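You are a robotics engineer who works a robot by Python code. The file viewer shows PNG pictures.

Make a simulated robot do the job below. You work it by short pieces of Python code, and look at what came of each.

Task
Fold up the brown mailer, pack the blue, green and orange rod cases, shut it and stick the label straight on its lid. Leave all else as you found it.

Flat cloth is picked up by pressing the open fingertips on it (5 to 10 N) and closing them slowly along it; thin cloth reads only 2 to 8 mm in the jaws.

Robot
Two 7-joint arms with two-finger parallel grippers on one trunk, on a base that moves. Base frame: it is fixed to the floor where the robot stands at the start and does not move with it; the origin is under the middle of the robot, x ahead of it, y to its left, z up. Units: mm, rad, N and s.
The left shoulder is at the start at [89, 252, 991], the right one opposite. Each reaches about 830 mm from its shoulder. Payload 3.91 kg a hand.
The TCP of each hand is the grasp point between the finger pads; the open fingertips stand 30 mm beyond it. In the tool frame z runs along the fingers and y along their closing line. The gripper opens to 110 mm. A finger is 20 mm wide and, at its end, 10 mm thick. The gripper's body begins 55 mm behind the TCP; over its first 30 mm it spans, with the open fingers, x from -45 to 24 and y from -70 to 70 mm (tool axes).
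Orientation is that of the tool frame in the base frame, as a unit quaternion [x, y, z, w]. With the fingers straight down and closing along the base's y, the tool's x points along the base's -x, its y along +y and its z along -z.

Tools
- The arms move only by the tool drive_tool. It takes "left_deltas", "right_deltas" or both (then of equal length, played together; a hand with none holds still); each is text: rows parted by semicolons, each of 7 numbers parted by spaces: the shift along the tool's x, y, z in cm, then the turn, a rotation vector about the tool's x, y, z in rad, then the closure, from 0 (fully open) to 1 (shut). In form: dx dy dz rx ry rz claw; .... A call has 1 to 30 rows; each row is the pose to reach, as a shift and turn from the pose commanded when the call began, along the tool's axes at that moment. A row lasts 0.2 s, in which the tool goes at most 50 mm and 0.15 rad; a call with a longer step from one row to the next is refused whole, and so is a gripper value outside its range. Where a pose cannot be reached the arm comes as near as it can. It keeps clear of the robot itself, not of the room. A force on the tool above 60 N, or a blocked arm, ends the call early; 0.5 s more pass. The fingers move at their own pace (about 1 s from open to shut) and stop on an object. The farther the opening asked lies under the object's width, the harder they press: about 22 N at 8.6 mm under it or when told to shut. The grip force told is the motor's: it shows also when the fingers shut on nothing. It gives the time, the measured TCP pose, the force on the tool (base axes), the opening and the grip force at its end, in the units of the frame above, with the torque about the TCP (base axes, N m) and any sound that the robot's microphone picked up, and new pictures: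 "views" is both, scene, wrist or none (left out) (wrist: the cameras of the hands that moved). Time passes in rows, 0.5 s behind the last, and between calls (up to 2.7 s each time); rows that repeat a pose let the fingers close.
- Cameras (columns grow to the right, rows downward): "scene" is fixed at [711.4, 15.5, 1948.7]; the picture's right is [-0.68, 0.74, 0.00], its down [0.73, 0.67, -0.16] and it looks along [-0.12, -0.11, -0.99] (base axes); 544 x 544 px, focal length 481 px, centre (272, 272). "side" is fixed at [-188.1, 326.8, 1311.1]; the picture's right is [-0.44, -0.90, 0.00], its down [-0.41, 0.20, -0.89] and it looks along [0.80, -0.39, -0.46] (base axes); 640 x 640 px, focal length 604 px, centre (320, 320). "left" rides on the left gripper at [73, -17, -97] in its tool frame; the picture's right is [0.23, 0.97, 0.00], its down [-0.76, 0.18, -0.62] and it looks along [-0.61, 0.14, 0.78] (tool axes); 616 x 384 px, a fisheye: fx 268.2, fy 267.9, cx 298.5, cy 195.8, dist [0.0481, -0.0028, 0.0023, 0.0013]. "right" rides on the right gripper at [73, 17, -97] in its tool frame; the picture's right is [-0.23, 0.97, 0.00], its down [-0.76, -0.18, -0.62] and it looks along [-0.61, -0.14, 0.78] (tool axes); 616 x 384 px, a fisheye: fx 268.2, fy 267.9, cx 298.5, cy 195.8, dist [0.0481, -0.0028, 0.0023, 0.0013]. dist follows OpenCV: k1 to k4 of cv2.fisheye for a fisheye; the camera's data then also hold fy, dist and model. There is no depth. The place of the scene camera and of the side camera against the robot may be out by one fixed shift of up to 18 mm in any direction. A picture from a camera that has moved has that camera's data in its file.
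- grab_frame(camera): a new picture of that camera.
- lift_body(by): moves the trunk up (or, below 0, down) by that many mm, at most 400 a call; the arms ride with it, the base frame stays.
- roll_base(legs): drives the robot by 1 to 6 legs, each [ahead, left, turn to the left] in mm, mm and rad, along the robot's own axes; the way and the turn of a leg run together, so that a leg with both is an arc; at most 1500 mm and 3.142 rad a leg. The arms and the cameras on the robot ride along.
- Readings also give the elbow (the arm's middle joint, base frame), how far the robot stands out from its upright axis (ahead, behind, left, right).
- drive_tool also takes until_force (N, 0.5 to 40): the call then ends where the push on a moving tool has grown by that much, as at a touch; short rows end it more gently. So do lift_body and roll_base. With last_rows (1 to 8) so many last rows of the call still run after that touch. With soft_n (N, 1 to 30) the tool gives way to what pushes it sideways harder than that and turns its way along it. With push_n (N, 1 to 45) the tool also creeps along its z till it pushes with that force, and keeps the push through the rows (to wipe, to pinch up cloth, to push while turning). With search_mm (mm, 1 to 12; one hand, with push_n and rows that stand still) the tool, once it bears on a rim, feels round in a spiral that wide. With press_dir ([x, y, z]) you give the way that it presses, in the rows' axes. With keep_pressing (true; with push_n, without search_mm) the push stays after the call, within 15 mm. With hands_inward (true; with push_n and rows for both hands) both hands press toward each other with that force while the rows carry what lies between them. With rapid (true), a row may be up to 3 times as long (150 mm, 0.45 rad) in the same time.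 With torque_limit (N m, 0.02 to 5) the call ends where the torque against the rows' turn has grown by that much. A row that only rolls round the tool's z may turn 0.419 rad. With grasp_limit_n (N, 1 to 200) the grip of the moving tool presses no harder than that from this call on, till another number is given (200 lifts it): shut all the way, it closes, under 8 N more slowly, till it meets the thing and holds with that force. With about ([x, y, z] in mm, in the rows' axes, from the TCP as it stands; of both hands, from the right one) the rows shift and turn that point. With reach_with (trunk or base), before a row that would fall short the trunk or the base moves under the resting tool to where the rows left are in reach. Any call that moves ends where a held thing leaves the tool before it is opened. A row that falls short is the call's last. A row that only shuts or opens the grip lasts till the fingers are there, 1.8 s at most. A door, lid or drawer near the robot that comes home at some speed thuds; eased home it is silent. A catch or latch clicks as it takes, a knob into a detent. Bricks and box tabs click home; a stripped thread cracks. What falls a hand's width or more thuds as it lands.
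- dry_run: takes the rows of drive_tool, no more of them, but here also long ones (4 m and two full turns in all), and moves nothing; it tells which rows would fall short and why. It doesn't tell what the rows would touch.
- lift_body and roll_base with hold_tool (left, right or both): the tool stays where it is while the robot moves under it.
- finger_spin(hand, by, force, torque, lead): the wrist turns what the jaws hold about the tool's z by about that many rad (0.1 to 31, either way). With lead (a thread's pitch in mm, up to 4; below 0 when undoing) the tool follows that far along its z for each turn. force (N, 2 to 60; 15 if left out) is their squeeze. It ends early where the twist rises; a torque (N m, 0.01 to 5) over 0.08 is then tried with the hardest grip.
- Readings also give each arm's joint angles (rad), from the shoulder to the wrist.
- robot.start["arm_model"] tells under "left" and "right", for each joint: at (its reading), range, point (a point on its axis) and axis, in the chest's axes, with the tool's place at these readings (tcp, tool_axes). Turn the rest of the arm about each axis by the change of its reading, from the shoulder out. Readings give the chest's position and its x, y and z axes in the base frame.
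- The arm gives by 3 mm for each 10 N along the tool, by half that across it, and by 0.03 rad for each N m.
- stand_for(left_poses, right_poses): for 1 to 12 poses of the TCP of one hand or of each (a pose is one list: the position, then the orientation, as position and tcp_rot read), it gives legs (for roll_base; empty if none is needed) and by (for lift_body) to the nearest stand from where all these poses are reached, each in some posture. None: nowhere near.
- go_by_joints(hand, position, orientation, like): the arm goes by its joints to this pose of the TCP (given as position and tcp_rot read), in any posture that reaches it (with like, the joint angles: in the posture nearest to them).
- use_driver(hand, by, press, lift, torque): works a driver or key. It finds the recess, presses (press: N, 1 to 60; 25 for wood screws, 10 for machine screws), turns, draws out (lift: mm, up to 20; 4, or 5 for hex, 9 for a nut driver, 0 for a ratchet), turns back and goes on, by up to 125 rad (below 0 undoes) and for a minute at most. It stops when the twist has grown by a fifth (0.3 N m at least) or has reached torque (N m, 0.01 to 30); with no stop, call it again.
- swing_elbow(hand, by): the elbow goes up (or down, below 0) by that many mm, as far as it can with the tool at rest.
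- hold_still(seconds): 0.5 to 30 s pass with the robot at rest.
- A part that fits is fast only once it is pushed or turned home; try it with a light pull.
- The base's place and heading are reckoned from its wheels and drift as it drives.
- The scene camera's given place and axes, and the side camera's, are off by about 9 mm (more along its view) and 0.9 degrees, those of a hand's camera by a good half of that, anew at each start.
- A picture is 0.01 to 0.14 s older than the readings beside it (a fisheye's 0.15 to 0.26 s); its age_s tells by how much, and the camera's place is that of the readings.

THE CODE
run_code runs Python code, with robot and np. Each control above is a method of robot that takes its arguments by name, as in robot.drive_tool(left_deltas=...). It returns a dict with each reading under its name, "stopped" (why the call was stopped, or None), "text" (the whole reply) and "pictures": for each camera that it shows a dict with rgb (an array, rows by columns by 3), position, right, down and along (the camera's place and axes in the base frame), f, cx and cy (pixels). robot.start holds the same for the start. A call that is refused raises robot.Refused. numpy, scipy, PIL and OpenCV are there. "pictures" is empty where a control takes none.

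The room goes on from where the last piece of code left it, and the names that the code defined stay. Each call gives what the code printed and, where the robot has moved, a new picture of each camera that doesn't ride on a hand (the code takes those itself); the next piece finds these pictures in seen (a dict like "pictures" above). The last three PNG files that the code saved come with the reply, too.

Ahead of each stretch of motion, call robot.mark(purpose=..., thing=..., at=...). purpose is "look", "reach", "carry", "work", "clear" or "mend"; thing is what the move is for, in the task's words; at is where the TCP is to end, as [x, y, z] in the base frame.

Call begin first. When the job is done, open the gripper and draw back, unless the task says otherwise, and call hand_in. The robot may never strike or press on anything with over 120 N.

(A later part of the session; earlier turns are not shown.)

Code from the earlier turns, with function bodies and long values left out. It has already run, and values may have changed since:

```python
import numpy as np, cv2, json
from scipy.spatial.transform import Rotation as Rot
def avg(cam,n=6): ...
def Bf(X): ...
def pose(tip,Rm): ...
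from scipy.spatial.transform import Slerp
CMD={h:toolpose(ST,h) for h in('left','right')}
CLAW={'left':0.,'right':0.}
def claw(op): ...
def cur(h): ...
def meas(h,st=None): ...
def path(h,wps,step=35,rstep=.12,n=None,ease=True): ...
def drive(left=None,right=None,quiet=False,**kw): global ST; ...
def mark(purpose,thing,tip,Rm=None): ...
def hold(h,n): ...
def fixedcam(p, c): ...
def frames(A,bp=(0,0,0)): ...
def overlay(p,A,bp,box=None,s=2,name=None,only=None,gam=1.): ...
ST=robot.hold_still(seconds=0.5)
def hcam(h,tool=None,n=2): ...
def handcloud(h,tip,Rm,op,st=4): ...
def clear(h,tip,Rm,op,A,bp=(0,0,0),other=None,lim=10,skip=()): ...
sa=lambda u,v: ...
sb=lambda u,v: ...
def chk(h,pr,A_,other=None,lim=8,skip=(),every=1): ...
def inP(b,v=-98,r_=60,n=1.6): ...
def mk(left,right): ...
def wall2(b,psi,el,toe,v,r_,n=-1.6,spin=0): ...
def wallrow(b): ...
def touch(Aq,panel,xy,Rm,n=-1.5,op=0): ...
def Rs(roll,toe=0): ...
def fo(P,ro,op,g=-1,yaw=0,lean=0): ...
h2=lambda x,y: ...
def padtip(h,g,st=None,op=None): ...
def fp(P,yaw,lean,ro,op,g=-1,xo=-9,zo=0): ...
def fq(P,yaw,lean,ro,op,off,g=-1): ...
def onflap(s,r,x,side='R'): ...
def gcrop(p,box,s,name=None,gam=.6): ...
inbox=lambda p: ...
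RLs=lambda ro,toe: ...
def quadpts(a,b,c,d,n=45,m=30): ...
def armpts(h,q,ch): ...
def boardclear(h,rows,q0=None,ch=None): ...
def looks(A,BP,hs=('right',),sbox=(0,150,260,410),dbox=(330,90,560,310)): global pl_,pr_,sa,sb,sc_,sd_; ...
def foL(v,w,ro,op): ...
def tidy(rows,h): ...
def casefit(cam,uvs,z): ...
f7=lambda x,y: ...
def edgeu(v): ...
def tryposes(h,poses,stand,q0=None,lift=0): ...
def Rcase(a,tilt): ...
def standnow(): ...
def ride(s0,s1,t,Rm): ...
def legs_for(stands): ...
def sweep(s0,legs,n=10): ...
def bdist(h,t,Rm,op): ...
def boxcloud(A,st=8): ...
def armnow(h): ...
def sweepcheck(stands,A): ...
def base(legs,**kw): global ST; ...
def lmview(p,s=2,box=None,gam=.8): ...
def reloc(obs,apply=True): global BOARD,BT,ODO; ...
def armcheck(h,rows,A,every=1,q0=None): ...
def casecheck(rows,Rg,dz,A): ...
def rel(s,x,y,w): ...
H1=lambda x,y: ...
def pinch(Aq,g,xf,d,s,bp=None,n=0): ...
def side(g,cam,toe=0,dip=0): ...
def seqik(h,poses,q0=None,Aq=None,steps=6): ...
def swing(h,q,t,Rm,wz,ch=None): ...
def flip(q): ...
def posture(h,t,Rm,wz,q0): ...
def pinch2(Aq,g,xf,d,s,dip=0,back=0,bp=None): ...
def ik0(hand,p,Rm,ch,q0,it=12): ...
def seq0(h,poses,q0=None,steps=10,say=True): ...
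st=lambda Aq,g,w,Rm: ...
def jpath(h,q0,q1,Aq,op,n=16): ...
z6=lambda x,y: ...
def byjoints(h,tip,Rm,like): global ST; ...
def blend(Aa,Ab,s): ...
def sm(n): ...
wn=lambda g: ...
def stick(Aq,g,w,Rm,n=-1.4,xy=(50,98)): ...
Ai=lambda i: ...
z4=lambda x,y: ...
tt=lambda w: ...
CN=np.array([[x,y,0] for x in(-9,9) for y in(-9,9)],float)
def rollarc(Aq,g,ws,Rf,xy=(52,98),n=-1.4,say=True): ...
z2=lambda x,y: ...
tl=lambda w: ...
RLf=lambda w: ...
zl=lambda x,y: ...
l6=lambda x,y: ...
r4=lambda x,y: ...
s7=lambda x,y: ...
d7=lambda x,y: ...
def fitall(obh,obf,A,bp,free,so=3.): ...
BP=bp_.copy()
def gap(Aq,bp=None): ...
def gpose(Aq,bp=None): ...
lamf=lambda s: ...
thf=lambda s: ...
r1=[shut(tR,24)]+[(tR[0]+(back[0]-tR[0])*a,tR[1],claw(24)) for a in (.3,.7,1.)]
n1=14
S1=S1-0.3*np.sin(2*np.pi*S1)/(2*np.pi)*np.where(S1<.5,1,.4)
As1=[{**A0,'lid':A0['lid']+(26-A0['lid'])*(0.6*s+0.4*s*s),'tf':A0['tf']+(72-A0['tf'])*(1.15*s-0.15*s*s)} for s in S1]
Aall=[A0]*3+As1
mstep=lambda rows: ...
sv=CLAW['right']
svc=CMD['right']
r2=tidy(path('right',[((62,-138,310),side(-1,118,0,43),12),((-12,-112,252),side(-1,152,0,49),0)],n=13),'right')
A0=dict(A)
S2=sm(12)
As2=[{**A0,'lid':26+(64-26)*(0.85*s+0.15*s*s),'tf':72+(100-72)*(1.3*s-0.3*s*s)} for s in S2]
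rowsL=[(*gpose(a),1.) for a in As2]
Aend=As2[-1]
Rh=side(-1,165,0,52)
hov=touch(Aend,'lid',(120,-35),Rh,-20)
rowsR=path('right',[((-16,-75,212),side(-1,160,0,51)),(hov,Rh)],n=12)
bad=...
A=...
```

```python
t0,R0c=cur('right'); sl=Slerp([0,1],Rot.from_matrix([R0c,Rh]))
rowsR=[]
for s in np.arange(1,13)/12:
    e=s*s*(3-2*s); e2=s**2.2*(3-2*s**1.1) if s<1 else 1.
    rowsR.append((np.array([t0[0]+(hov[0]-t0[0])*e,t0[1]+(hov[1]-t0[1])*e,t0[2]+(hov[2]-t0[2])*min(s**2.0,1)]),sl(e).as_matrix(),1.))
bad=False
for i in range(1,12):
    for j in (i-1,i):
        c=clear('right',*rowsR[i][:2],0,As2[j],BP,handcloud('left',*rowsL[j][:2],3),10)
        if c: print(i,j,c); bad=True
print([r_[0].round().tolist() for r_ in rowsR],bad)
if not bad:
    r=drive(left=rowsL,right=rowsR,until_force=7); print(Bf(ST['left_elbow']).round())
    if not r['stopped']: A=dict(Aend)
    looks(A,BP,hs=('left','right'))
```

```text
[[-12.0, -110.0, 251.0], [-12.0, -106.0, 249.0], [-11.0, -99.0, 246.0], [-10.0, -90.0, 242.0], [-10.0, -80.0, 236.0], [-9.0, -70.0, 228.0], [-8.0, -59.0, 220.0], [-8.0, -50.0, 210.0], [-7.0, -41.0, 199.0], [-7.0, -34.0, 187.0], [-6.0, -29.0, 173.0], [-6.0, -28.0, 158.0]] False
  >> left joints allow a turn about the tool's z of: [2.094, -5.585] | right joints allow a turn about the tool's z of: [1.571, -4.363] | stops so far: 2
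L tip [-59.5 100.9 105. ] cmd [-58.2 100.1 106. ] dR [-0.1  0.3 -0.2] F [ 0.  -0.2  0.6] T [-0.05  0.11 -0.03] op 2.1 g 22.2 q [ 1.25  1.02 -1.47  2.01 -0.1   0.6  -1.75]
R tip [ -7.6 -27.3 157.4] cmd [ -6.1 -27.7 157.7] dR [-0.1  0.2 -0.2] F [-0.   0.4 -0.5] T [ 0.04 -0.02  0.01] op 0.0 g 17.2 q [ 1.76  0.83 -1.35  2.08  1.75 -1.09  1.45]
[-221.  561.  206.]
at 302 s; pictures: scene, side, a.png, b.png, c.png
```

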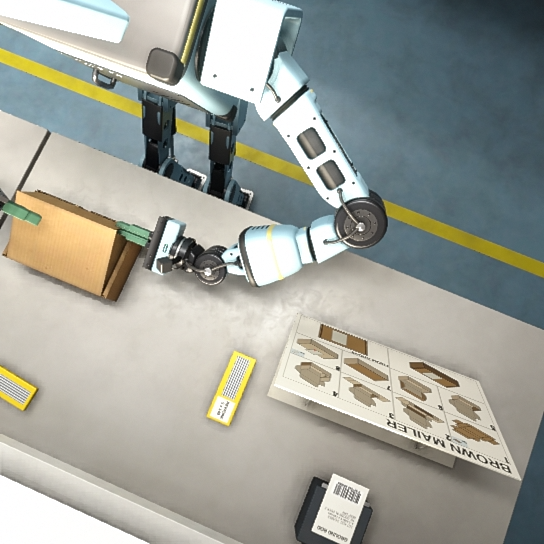

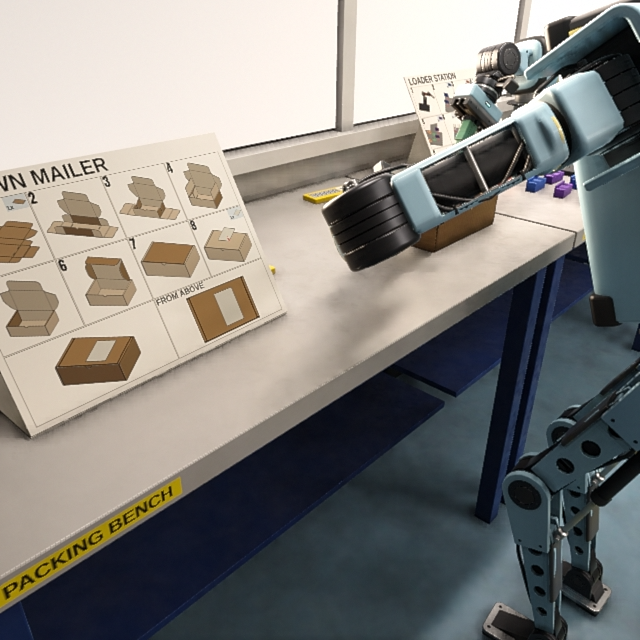

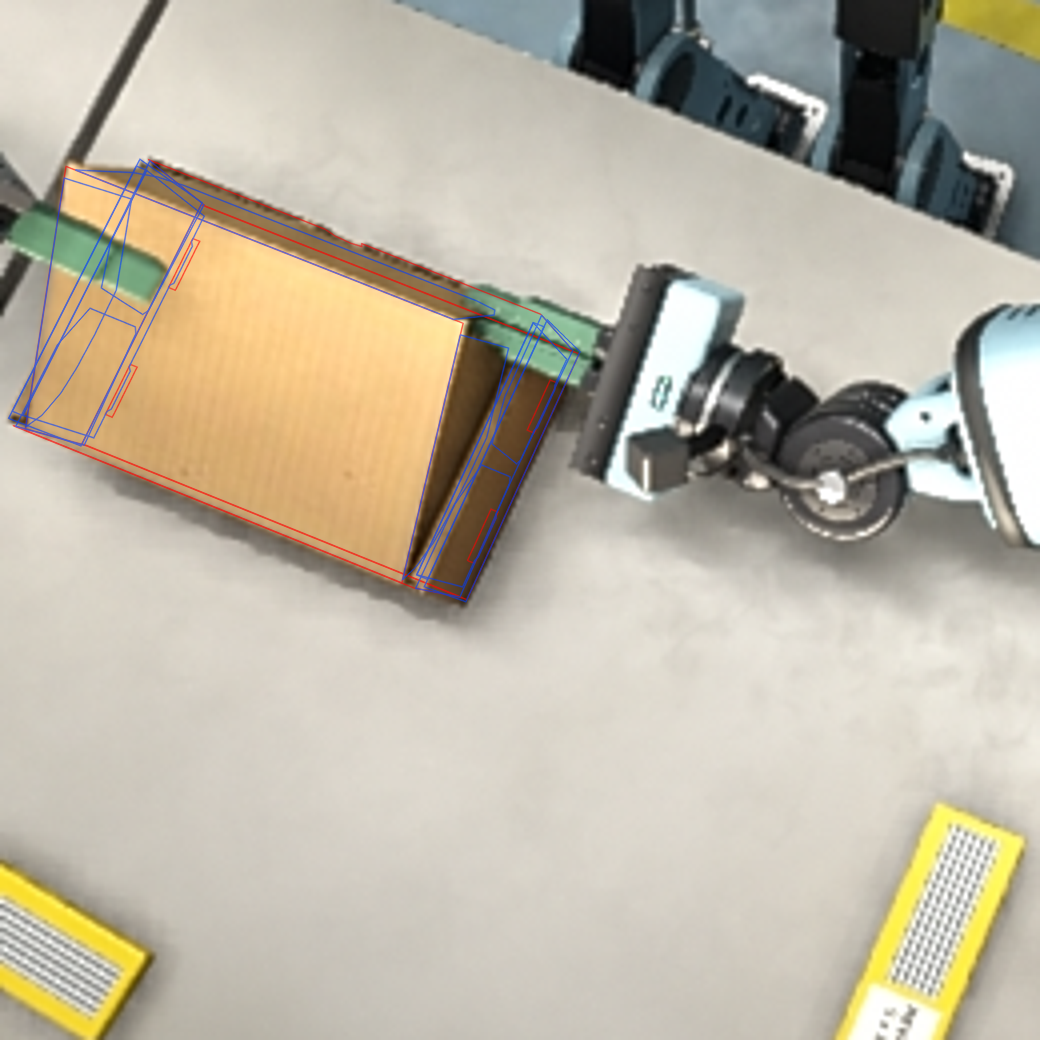

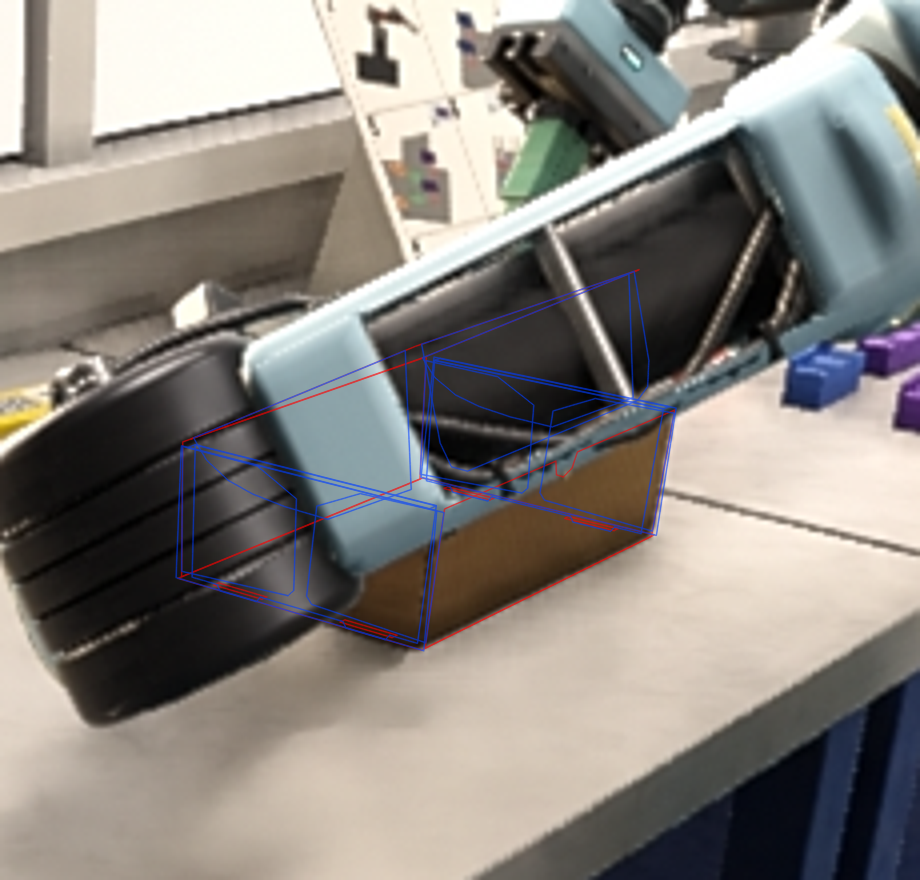

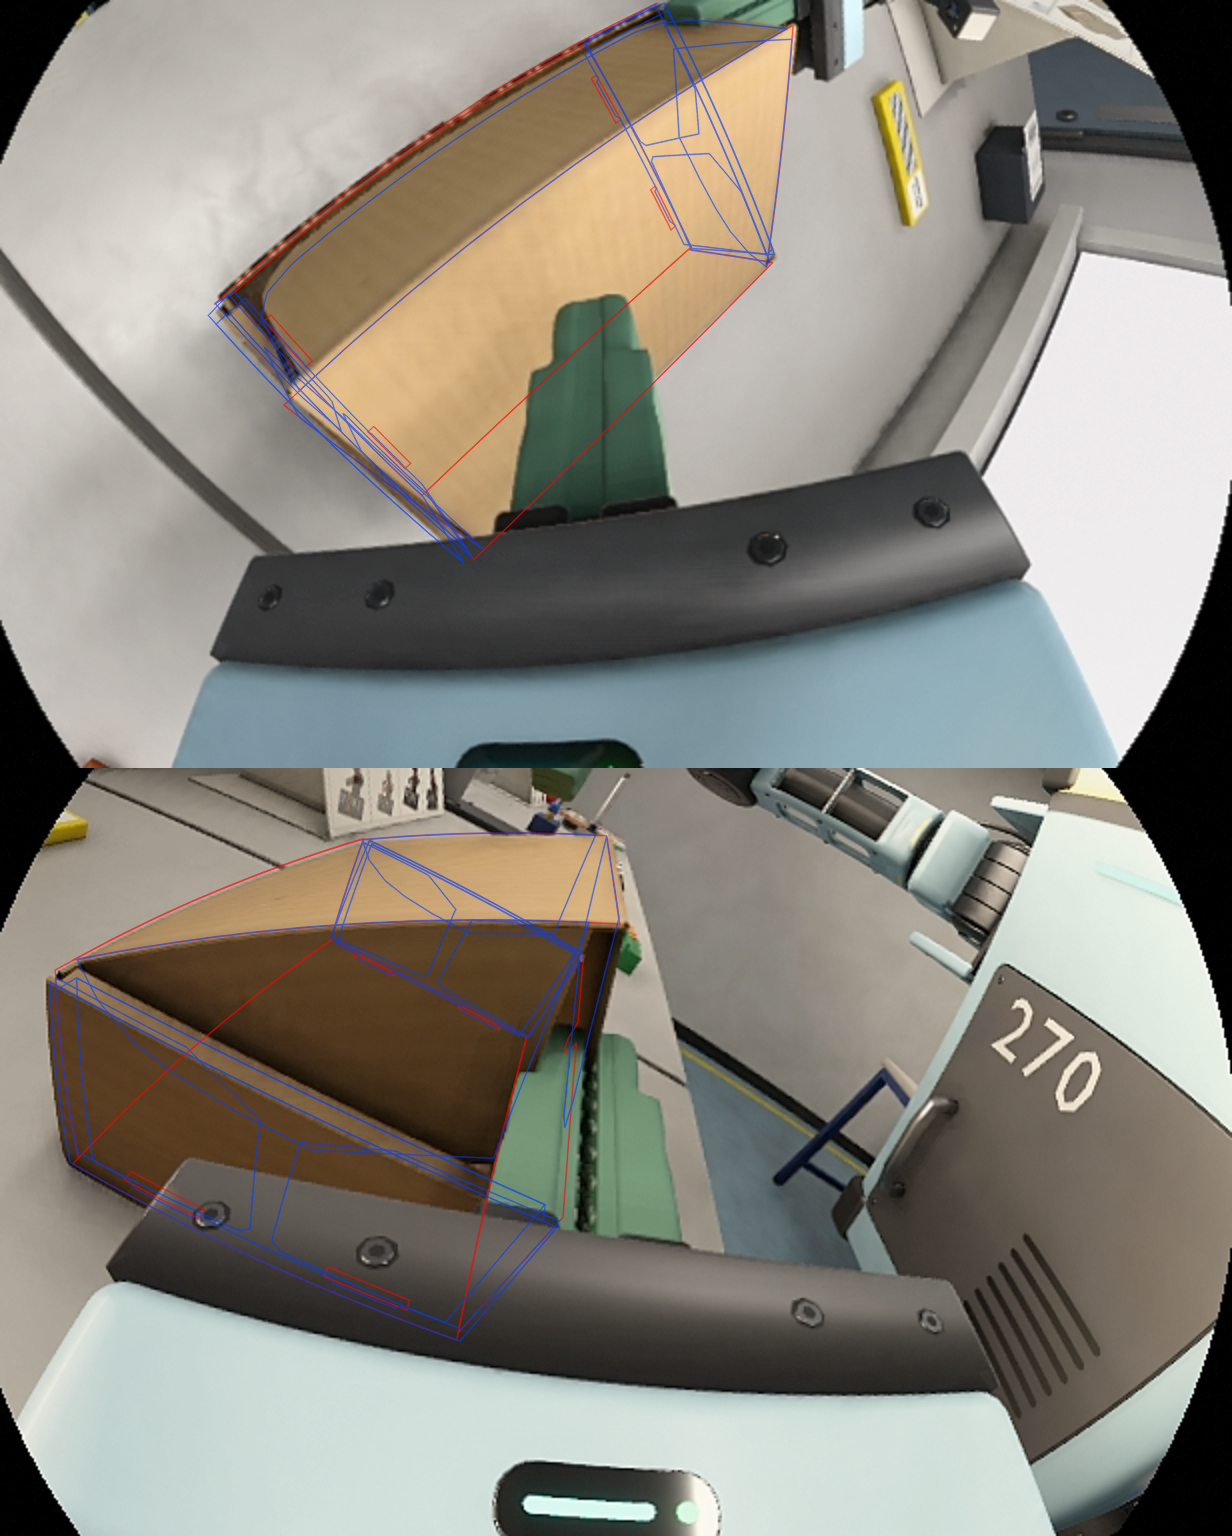

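```python
pr_=hcam('right',n=6); sc_=fixedcam(avg('scene',6),'scene')
overlay(pr_,A,BP,(95,0,345,175),5,'a.png',gam=.65); gcrop(pr_,(95,0,345,175),5,'b.png',gam=.55)
overlay(sc_,A,BP,(10,180,150,250),9,'c.png',gam=.7)
print(gap(A), Bf(pr_['position']))
```

```text
[ 4.7 10.6] [-76.18832614 -76.54111423 280.44944601]
at 302 s; pictures: a.png, b.png, c.png
```

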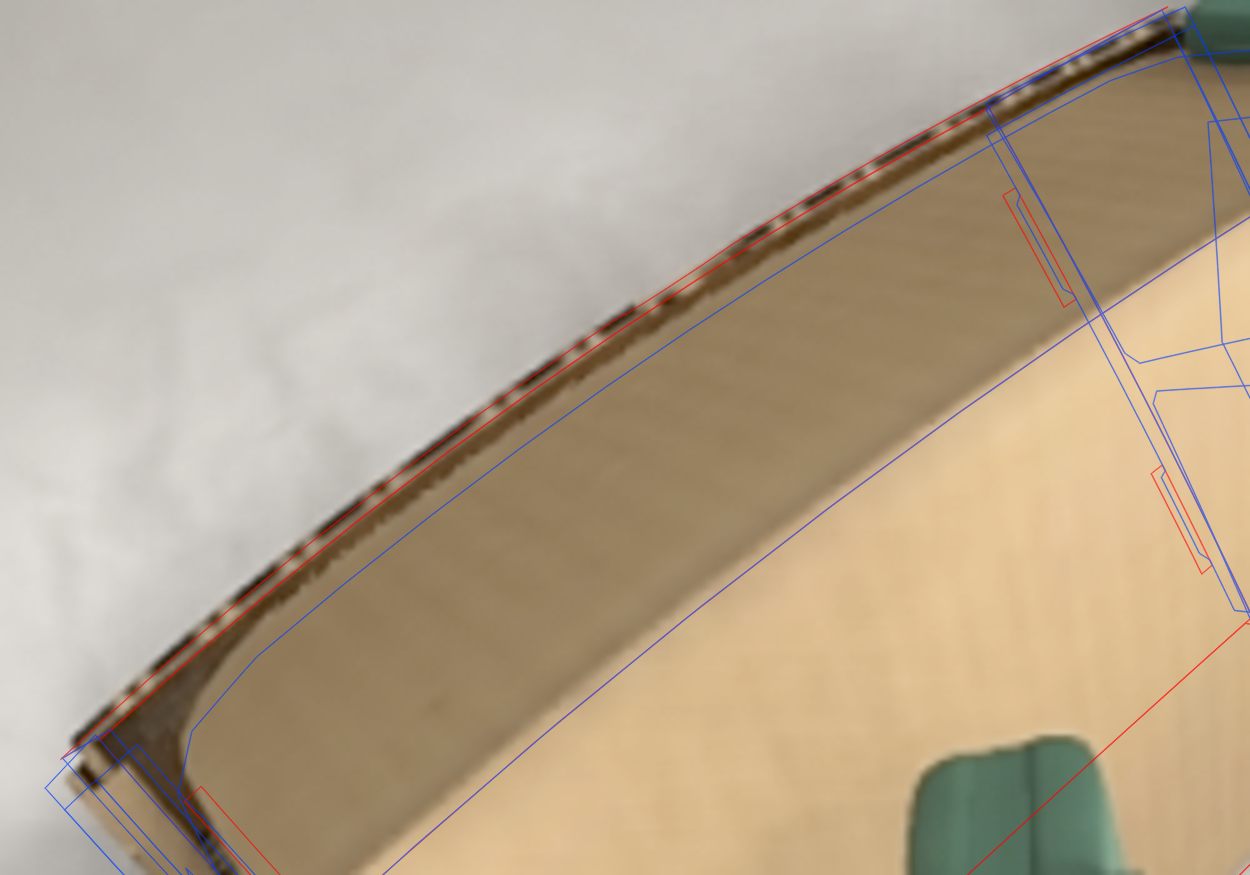

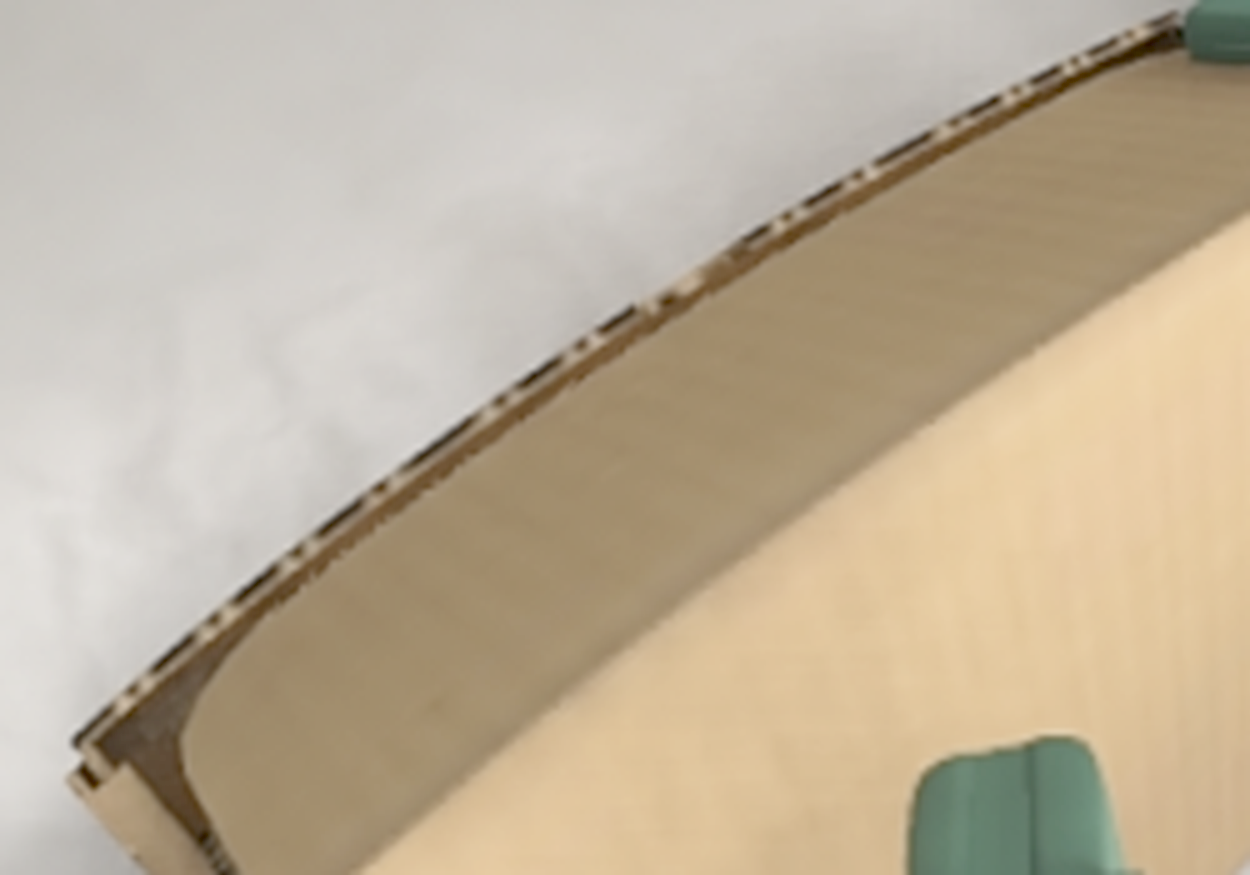

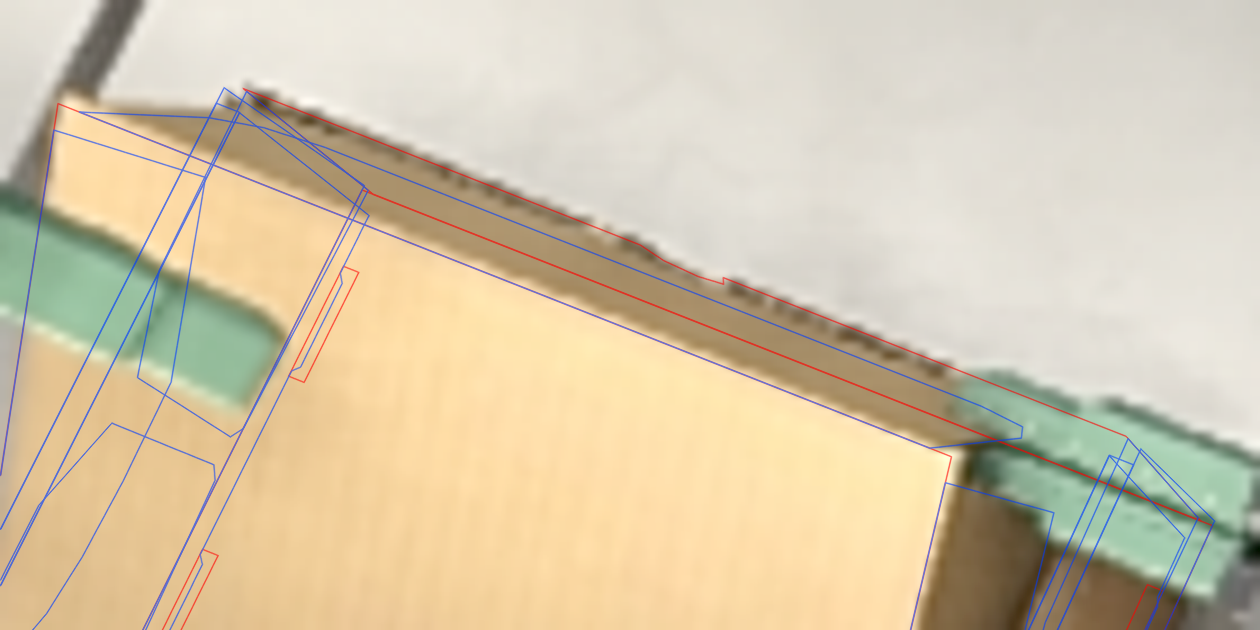

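```python
A0=dict(A); lams=np.linspace(64,70.6,7)[1:]
rowsL=[(*gpose({**A0,'lid':l,'tf':100.4}),1.) for l in lams]; Aend={**A0,'lid':70.6,'tf':100}
tR=touch(Aend,'lid',(120,-35),Rh,-2.6); t0=cur('right')[0]
rowsR=[(t0+(tR-t0)*s,Rh,1.) for s in np.arange(1,7)/6]
print(rowsL[-1][0],tR,gap(Aend),clear('left',*rowsL[-1][:2],2.5,Aend,BP,None,8,('tf',)))
r=drive(left=rowsL,right=rowsR,until_force=4)
if not r['stopped']: A=dict(Aend)
pr_=hcam('right',n=4); pl_=hcam('left',n=4)
overlay(pr_,A,BP,(60,0,380,200),4,'a.png',gam=.65); gcrop(pr_,(60,0,380,200),4,'b.png',gam=.55); overlay(pl_,A,BP,None,2,'c.png',gam=.6);
```

```text
[-60.59422651 100.11277773  89.18060176] [-22.18338643 -27.53632117 129.67504584] [ 4.5 -7. ] {'fin+/f': 7.2, 'fin+/efL': 7.6, 'fin+/sL': 5.8, 'fin+/mL': 4.4, 'fin+/rL': 5.7, 'fin-/efL': 4.4, 'fin-/wL': 0.3, 'fin-/sL': 2.2, 'fin-/mL': 0.7, 'fin-/rL': 2.1}
  >> left joints allow a turn about the tool's z of: [1.92, -5.76] | right joints allow a turn about the tool's z of: [1.571, -4.363] | stops so far: 2
L tip [-60.9  99.7  88. ] cmd [-60.6 100.1  89.2] dR [-0.1  0.2 -0.5] F [-1.8  2.   1.6] T [-0.05  0.1  -0.05] op 2.1 g 21.8 q [ 1.19  1.   -1.44  1.97 -0.14  0.62 -1.88]
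R tip [-22.7 -26.7 128.7] cmd [-22.2 -27.5 129.7] dR [-0.1  0.4 -0.2] F [-0.4 -0.8 -0.8] T [ 0.01 -0.    0.04] op 0.0 g 17.4 q [ 1.72  0.86 -1.4   2.13  1.68 -1.02  1.47]
at 304 s; pictures: scene, side, a.png, b.png, c.png
```

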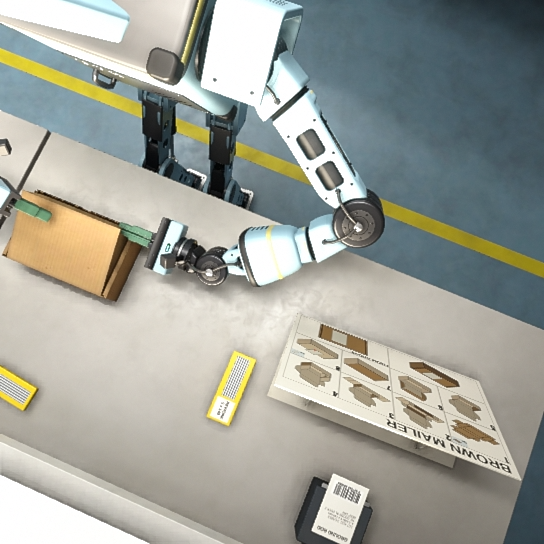

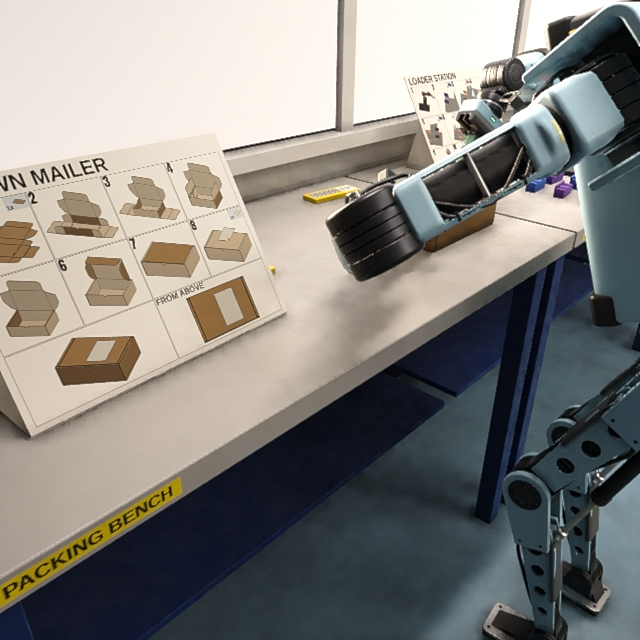

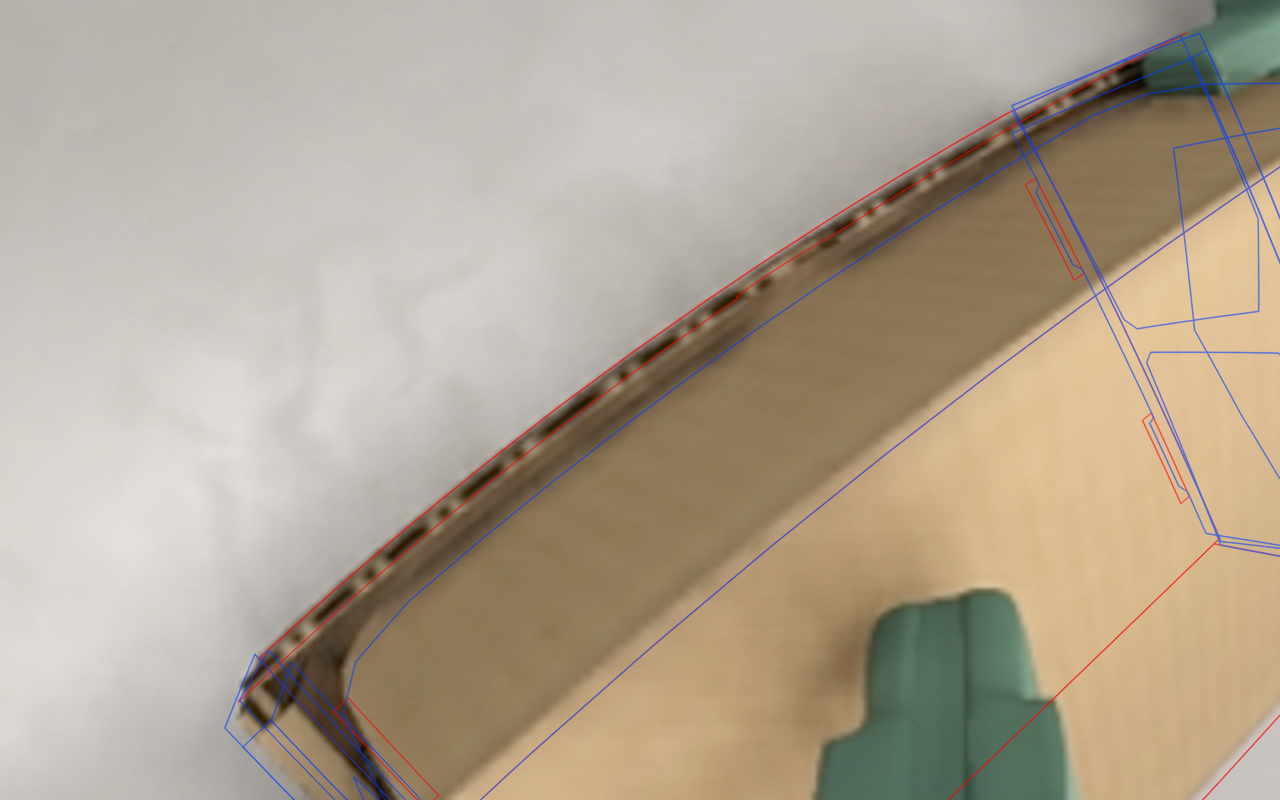

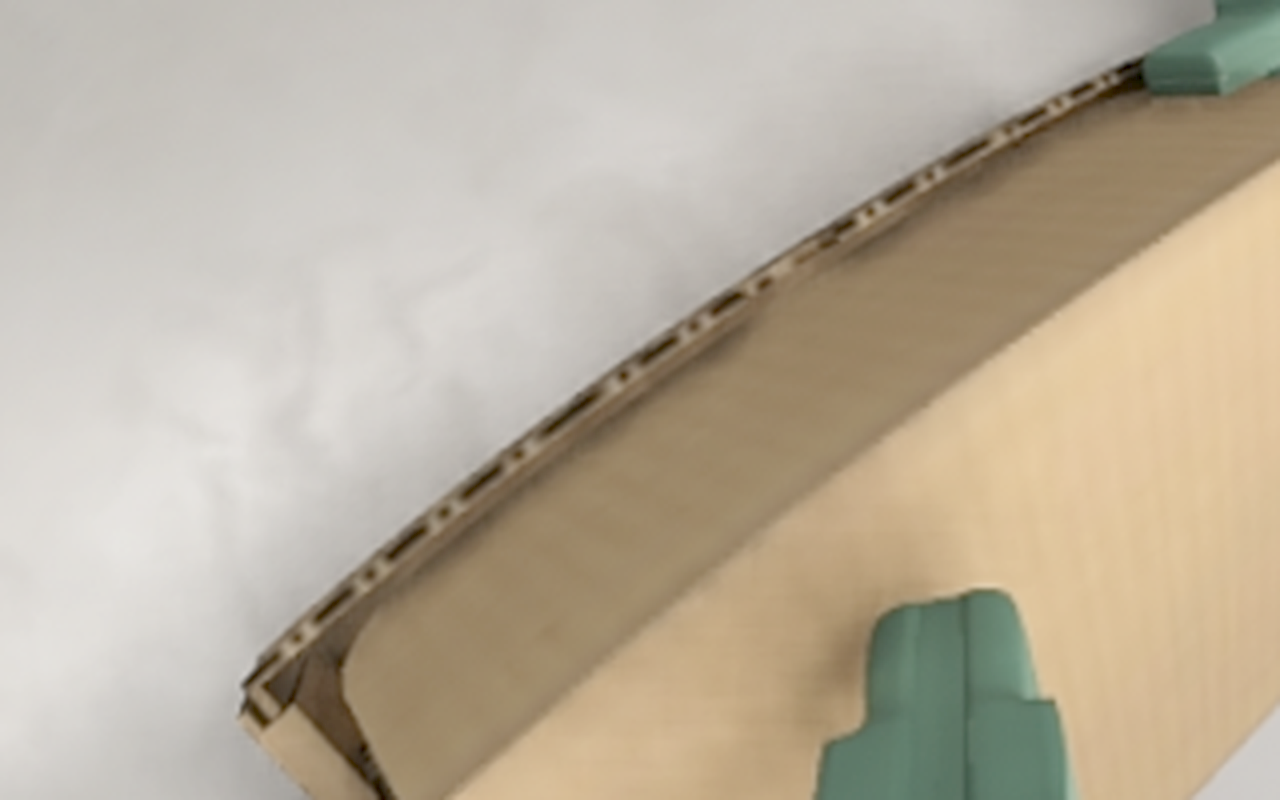

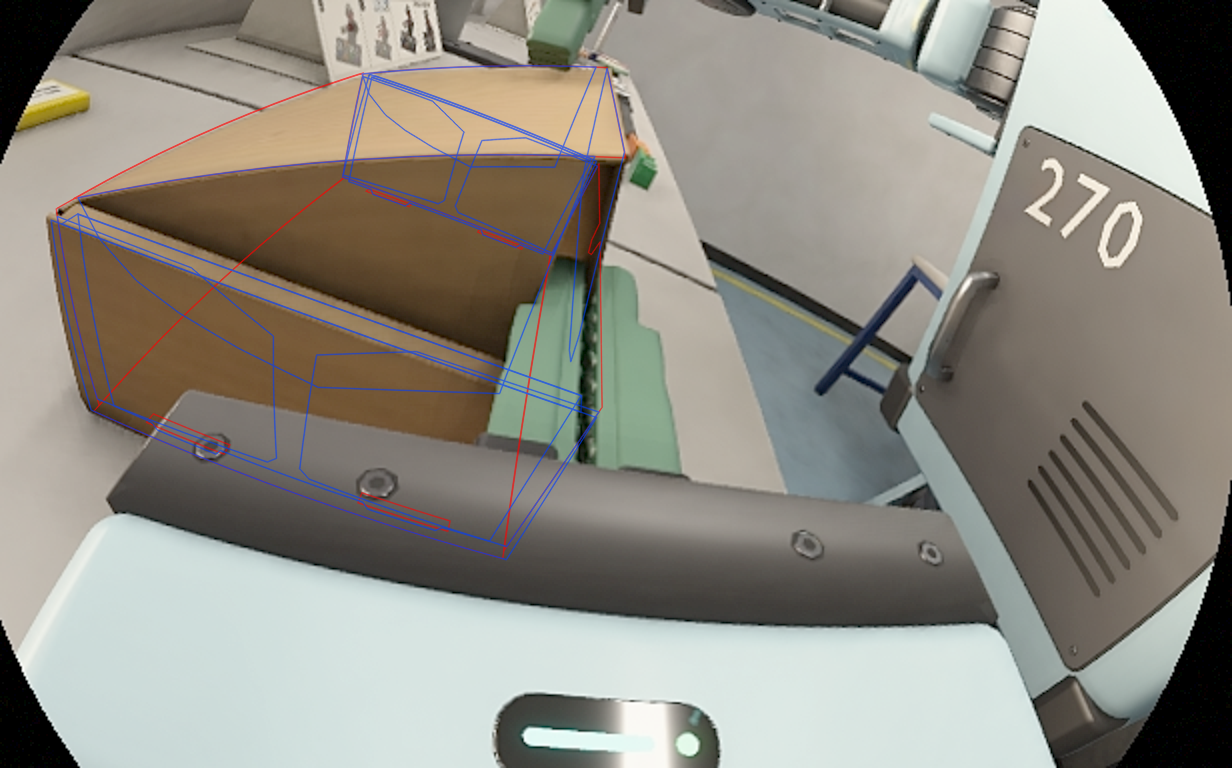

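```python
nl=frames(A,BP)['lid'][:3,2]; t0=cur('right')[0]; print(nl)
rowsR=[(t0+nl*d,Rh,1.) for d in (1.2,2.4,3.6,4.8,6,7.2,8.4)]
mark('work','mailer lid',touch({**A,'lid':93},'lid',(120,-35),Rh),Rh)
r=drive(right=rowsR,until_force=2.5)
print((meas('right')[0]-t0)@nl)
```

```text
[-0.38129238  0.00437495 -0.92444415]
STOPPED: stopped in row 4 (right hand): the force on the tool changed by as much as was asked; the commanded pose now lies on the row's line, as far along as the tool got
  >> right joints allow a turn about the tool's z of: [1.571, -4.363] | stops so far: 2 | stopped in row 4 (right hand): the force on the tool changed by as much as was asked; the commanded pose now lies on the row's line, as far along as the tool got
L tip [-60.9  99.6  87.9] cmd [-60.6 100.1  89.2] dR [-0.1  0.1 -0.4] F [-0.4 -0.   0.2] T [-0.08  0.08 -0.06] op 2.1 g 21.4 q [ 1.19  1.   -1.44  1.97 -0.14  0.62 -1.88]
R tip [-22.7 -27.  128.2] cmd [-22.7 -27.  128.2] dR [0. 0. 0.] F [ 0.4 -0.3  0.2] T [ 0.03 -0.03  0.03] op 0.0 g 16.9 q [ 1.72  0.86 -1.4   2.13  1.68 -1.02  1.47]
1.5353254333738449
at 305 s; pictures: scene, side
```

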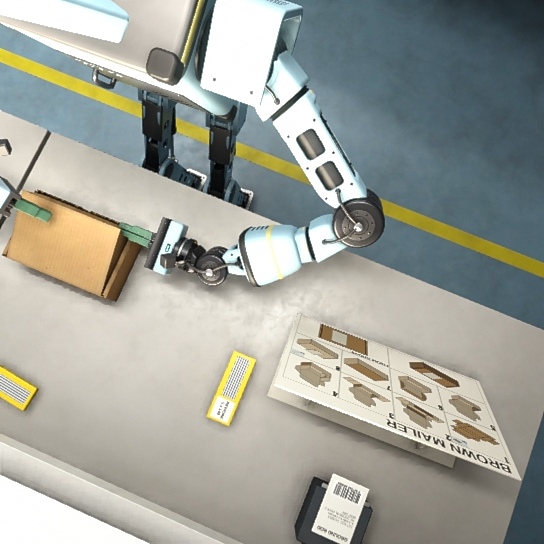

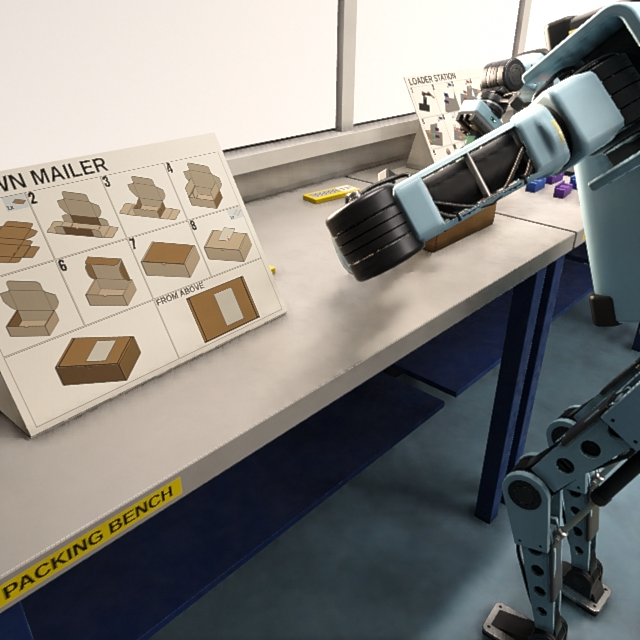

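```python
F=frames(A,BP); no=-F['tf'][:3,2]; up=-F['tf'][:3,0]; out=F['tf'][:3,1]; tL,RL=cur('left'); t0=cur('right')[0]
print(no,up,out)
c8=claw(8.5)
rowsL=[(tL+no*1.4,RL,1.),(tL+no*3.0+up*.5,RL,c8),(tL+no*3.2+up*1.2,RL,c8),(tL+no*3.4+up*1.5+out*8,RL,c8),(tL+no*3.6+up*2+out*24,RL,c8),(tL+no*4+up*5+out*48,RL,c8)]
rowsR=[(t0+nl*d,Rh,1.) for d in (2.2,3,3,3,3.5,4)]
mark('clear','mailer tuck flap',*rowsL[-1][:2])
r=drive(left=rowsL,right=rowsR); A['lid']=71.5; A['tf']=97
pr_=hcam('right',n=3); pl_=hcam('left',n=3)
gcrop(pr_,(60,0,380,200),4,'b.png',gam=.55); overlay(pl_,A,BP,None,2,'c.png',gam=.6);
```

```text
[-0.97655057  0.01120494  0.21499637] [ 0.21498222 -0.00246671  0.97661485] [0.01147325 0.99993418 0.        ]
  >> left joints allow a turn about the tool's z of: [1.92, -5.585] | right joints allow a turn about the tool's z of: [1.571, -4.363] | stops so far: 2
L tip [-62.2 148.2  94.9] cmd [-62.9 148.1  94.9] dR [-0.1  0.2 -0.1] F [-0.8 -0.2 -0.9] T [-0.   -0.03  0.02] op 8.1 g 0.0 q [ 1.16  1.12 -1.4   1.97 -0.12  0.74 -1.88]
R tip [-25.7 -28.4 125.1] cmd [-24.2 -26.9 124.5] dR [ 0.2 -0.3  0.2] F [-1.   0.9  2.6] T [ 0.05  0.02 -0.02] op 0.0 g 17.4 q [ 1.7   0.86 -1.4   2.14  1.67 -1.02  1.46]
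at 307 s; pictures: scene, side, b.png, c.png
```

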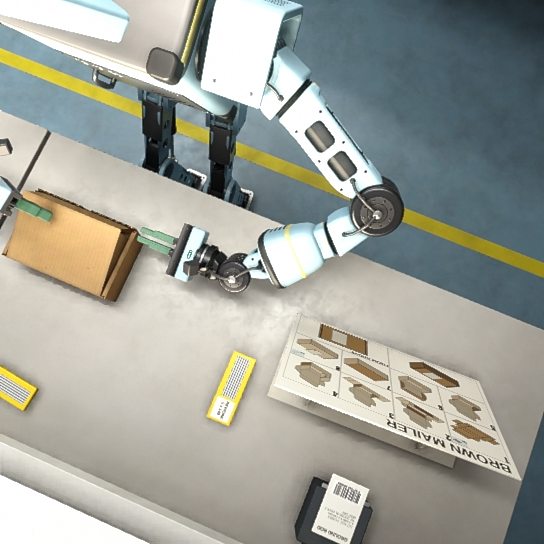

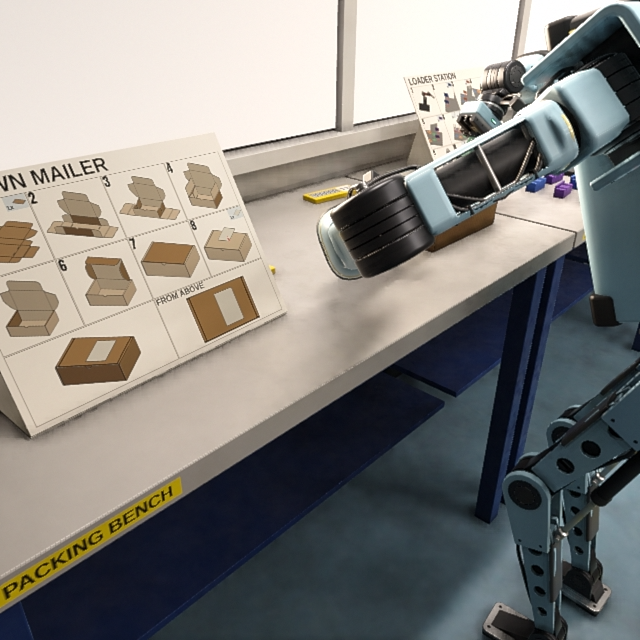

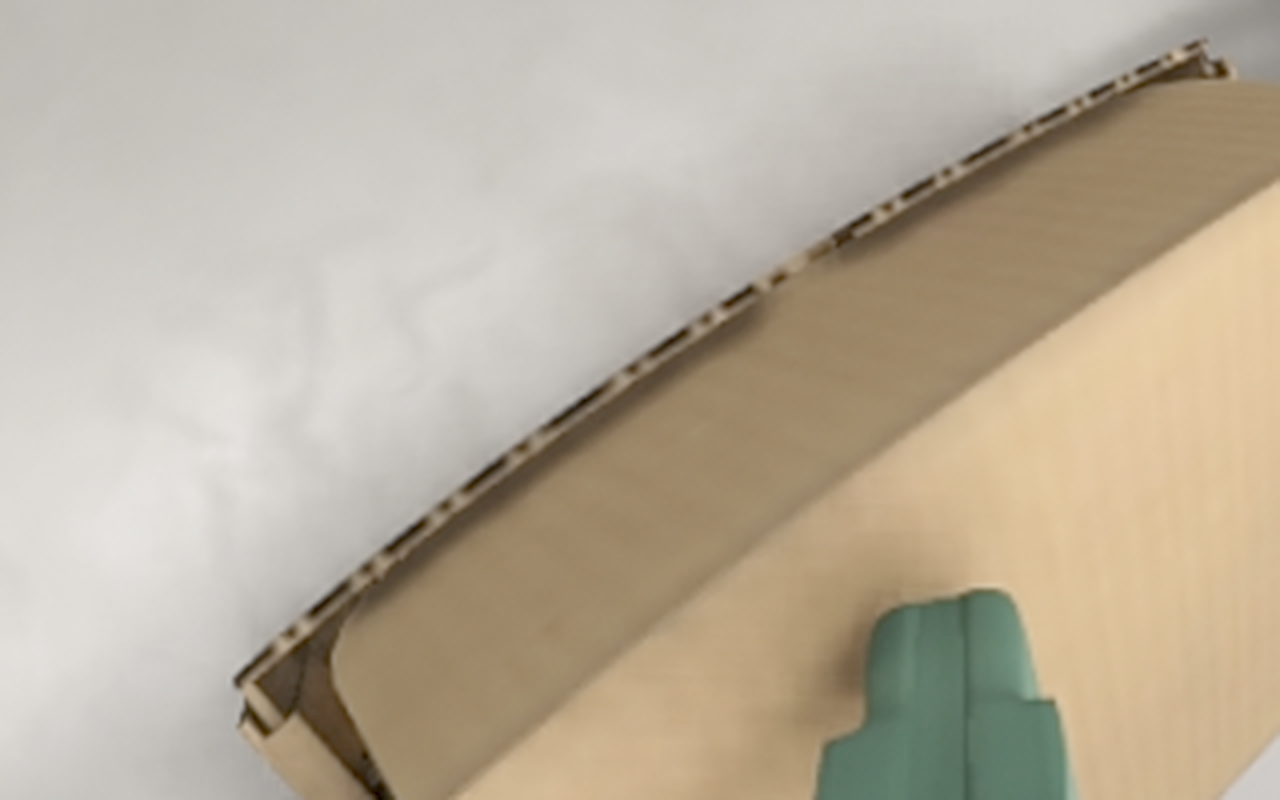

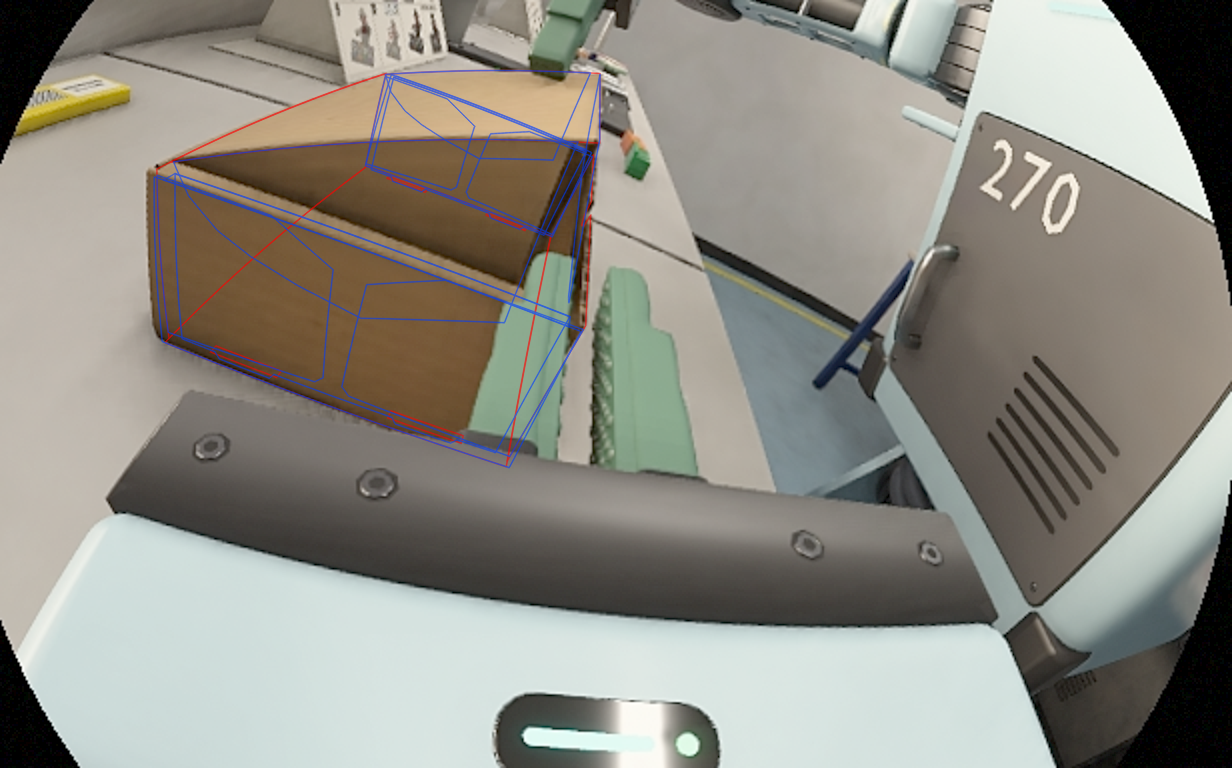

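```python
F=frames(A,BP)['lid']; M,o=F[:3,:3],F[:3,3]; t0,Rm=cur('right'); c=CN@Rm.T; k=int(np.argmax(c@M[:,2])); cp=M.T@(t0+c[k]-o); print(k,cp)
def lidtip(l,cp=cp):
    F=frames({**A,'lid':l},BP)['lid']; M,o=F[:3,:3],F[:3,3]; t=o+M@cp-c[k]; k2=int(np.argmax(c@M[:,2])); return t+M[:,2]*(cp[2]-(t+c[k2]-o)@M[:,2]),k2
lams=np.linspace(71.5,93.5,12)[1:]; print([(lidtip(l)[0].round().tolist(),lidtip(l)[1]) for l in lams])
rowsR=[(lidtip(l)[0],Rm,1.) for l in lams]
mark('work','mailer lid',*rowsR[-1][:2])
r=drive(right=rowsR,until_force=10)
A['lid']=93; A['tf']=90
looks(A,BP,hs=('left','right'))
```

```text
2 [ 1.28544179e+02 -3.95645061e+01  4.92531277e-02]
[([-26.0, -27.0, 120.0], 2), ([-27.0, -27.0, 116.0], 2), ([-28.0, -27.0, 112.0], 2), ([-30.0, -27.0, 107.0], 2), ([-31.0, -27.0, 103.0], 2), ([-31.0, -27.0, 99.0], 2), ([-32.0, -27.0, 95.0], 0), ([-32.0, -27.0, 91.0], 0), ([-33.0, -27.0, 87.0], 0), ([-33.0, -27.0, 83.0], 0), ([-33.0, -27.0, 79.0], 0)]
  >> right joints allow a turn about the tool's z of: [1.571, -4.363] | stops so far: 2
L tip [-62.  148.1  94.9] cmd [-62.9 148.1  94.9] dR [-0.2  0.1 -0.3] F [0.7 0.4 0.3] T [-0.   -0.01  0.  ] op 8.1 g 0.2 q [ 1.16  1.12 -1.4   1.97 -0.12  0.74 -1.88]
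R tip [-33.6 -28.1  79.7] cmd [-33.1 -26.8  79.3] dR [ 0.2 -0.3  0.2] F [-1.1  0.6  2.6] T [ 0.03 -0.03  0.  ] op 0.0 g 17.5 q [ 1.61  0.87 -1.45  2.14  1.56 -0.95  1.44]
at 310 s; pictures: scene, side, a.png, b.png, c.png
```

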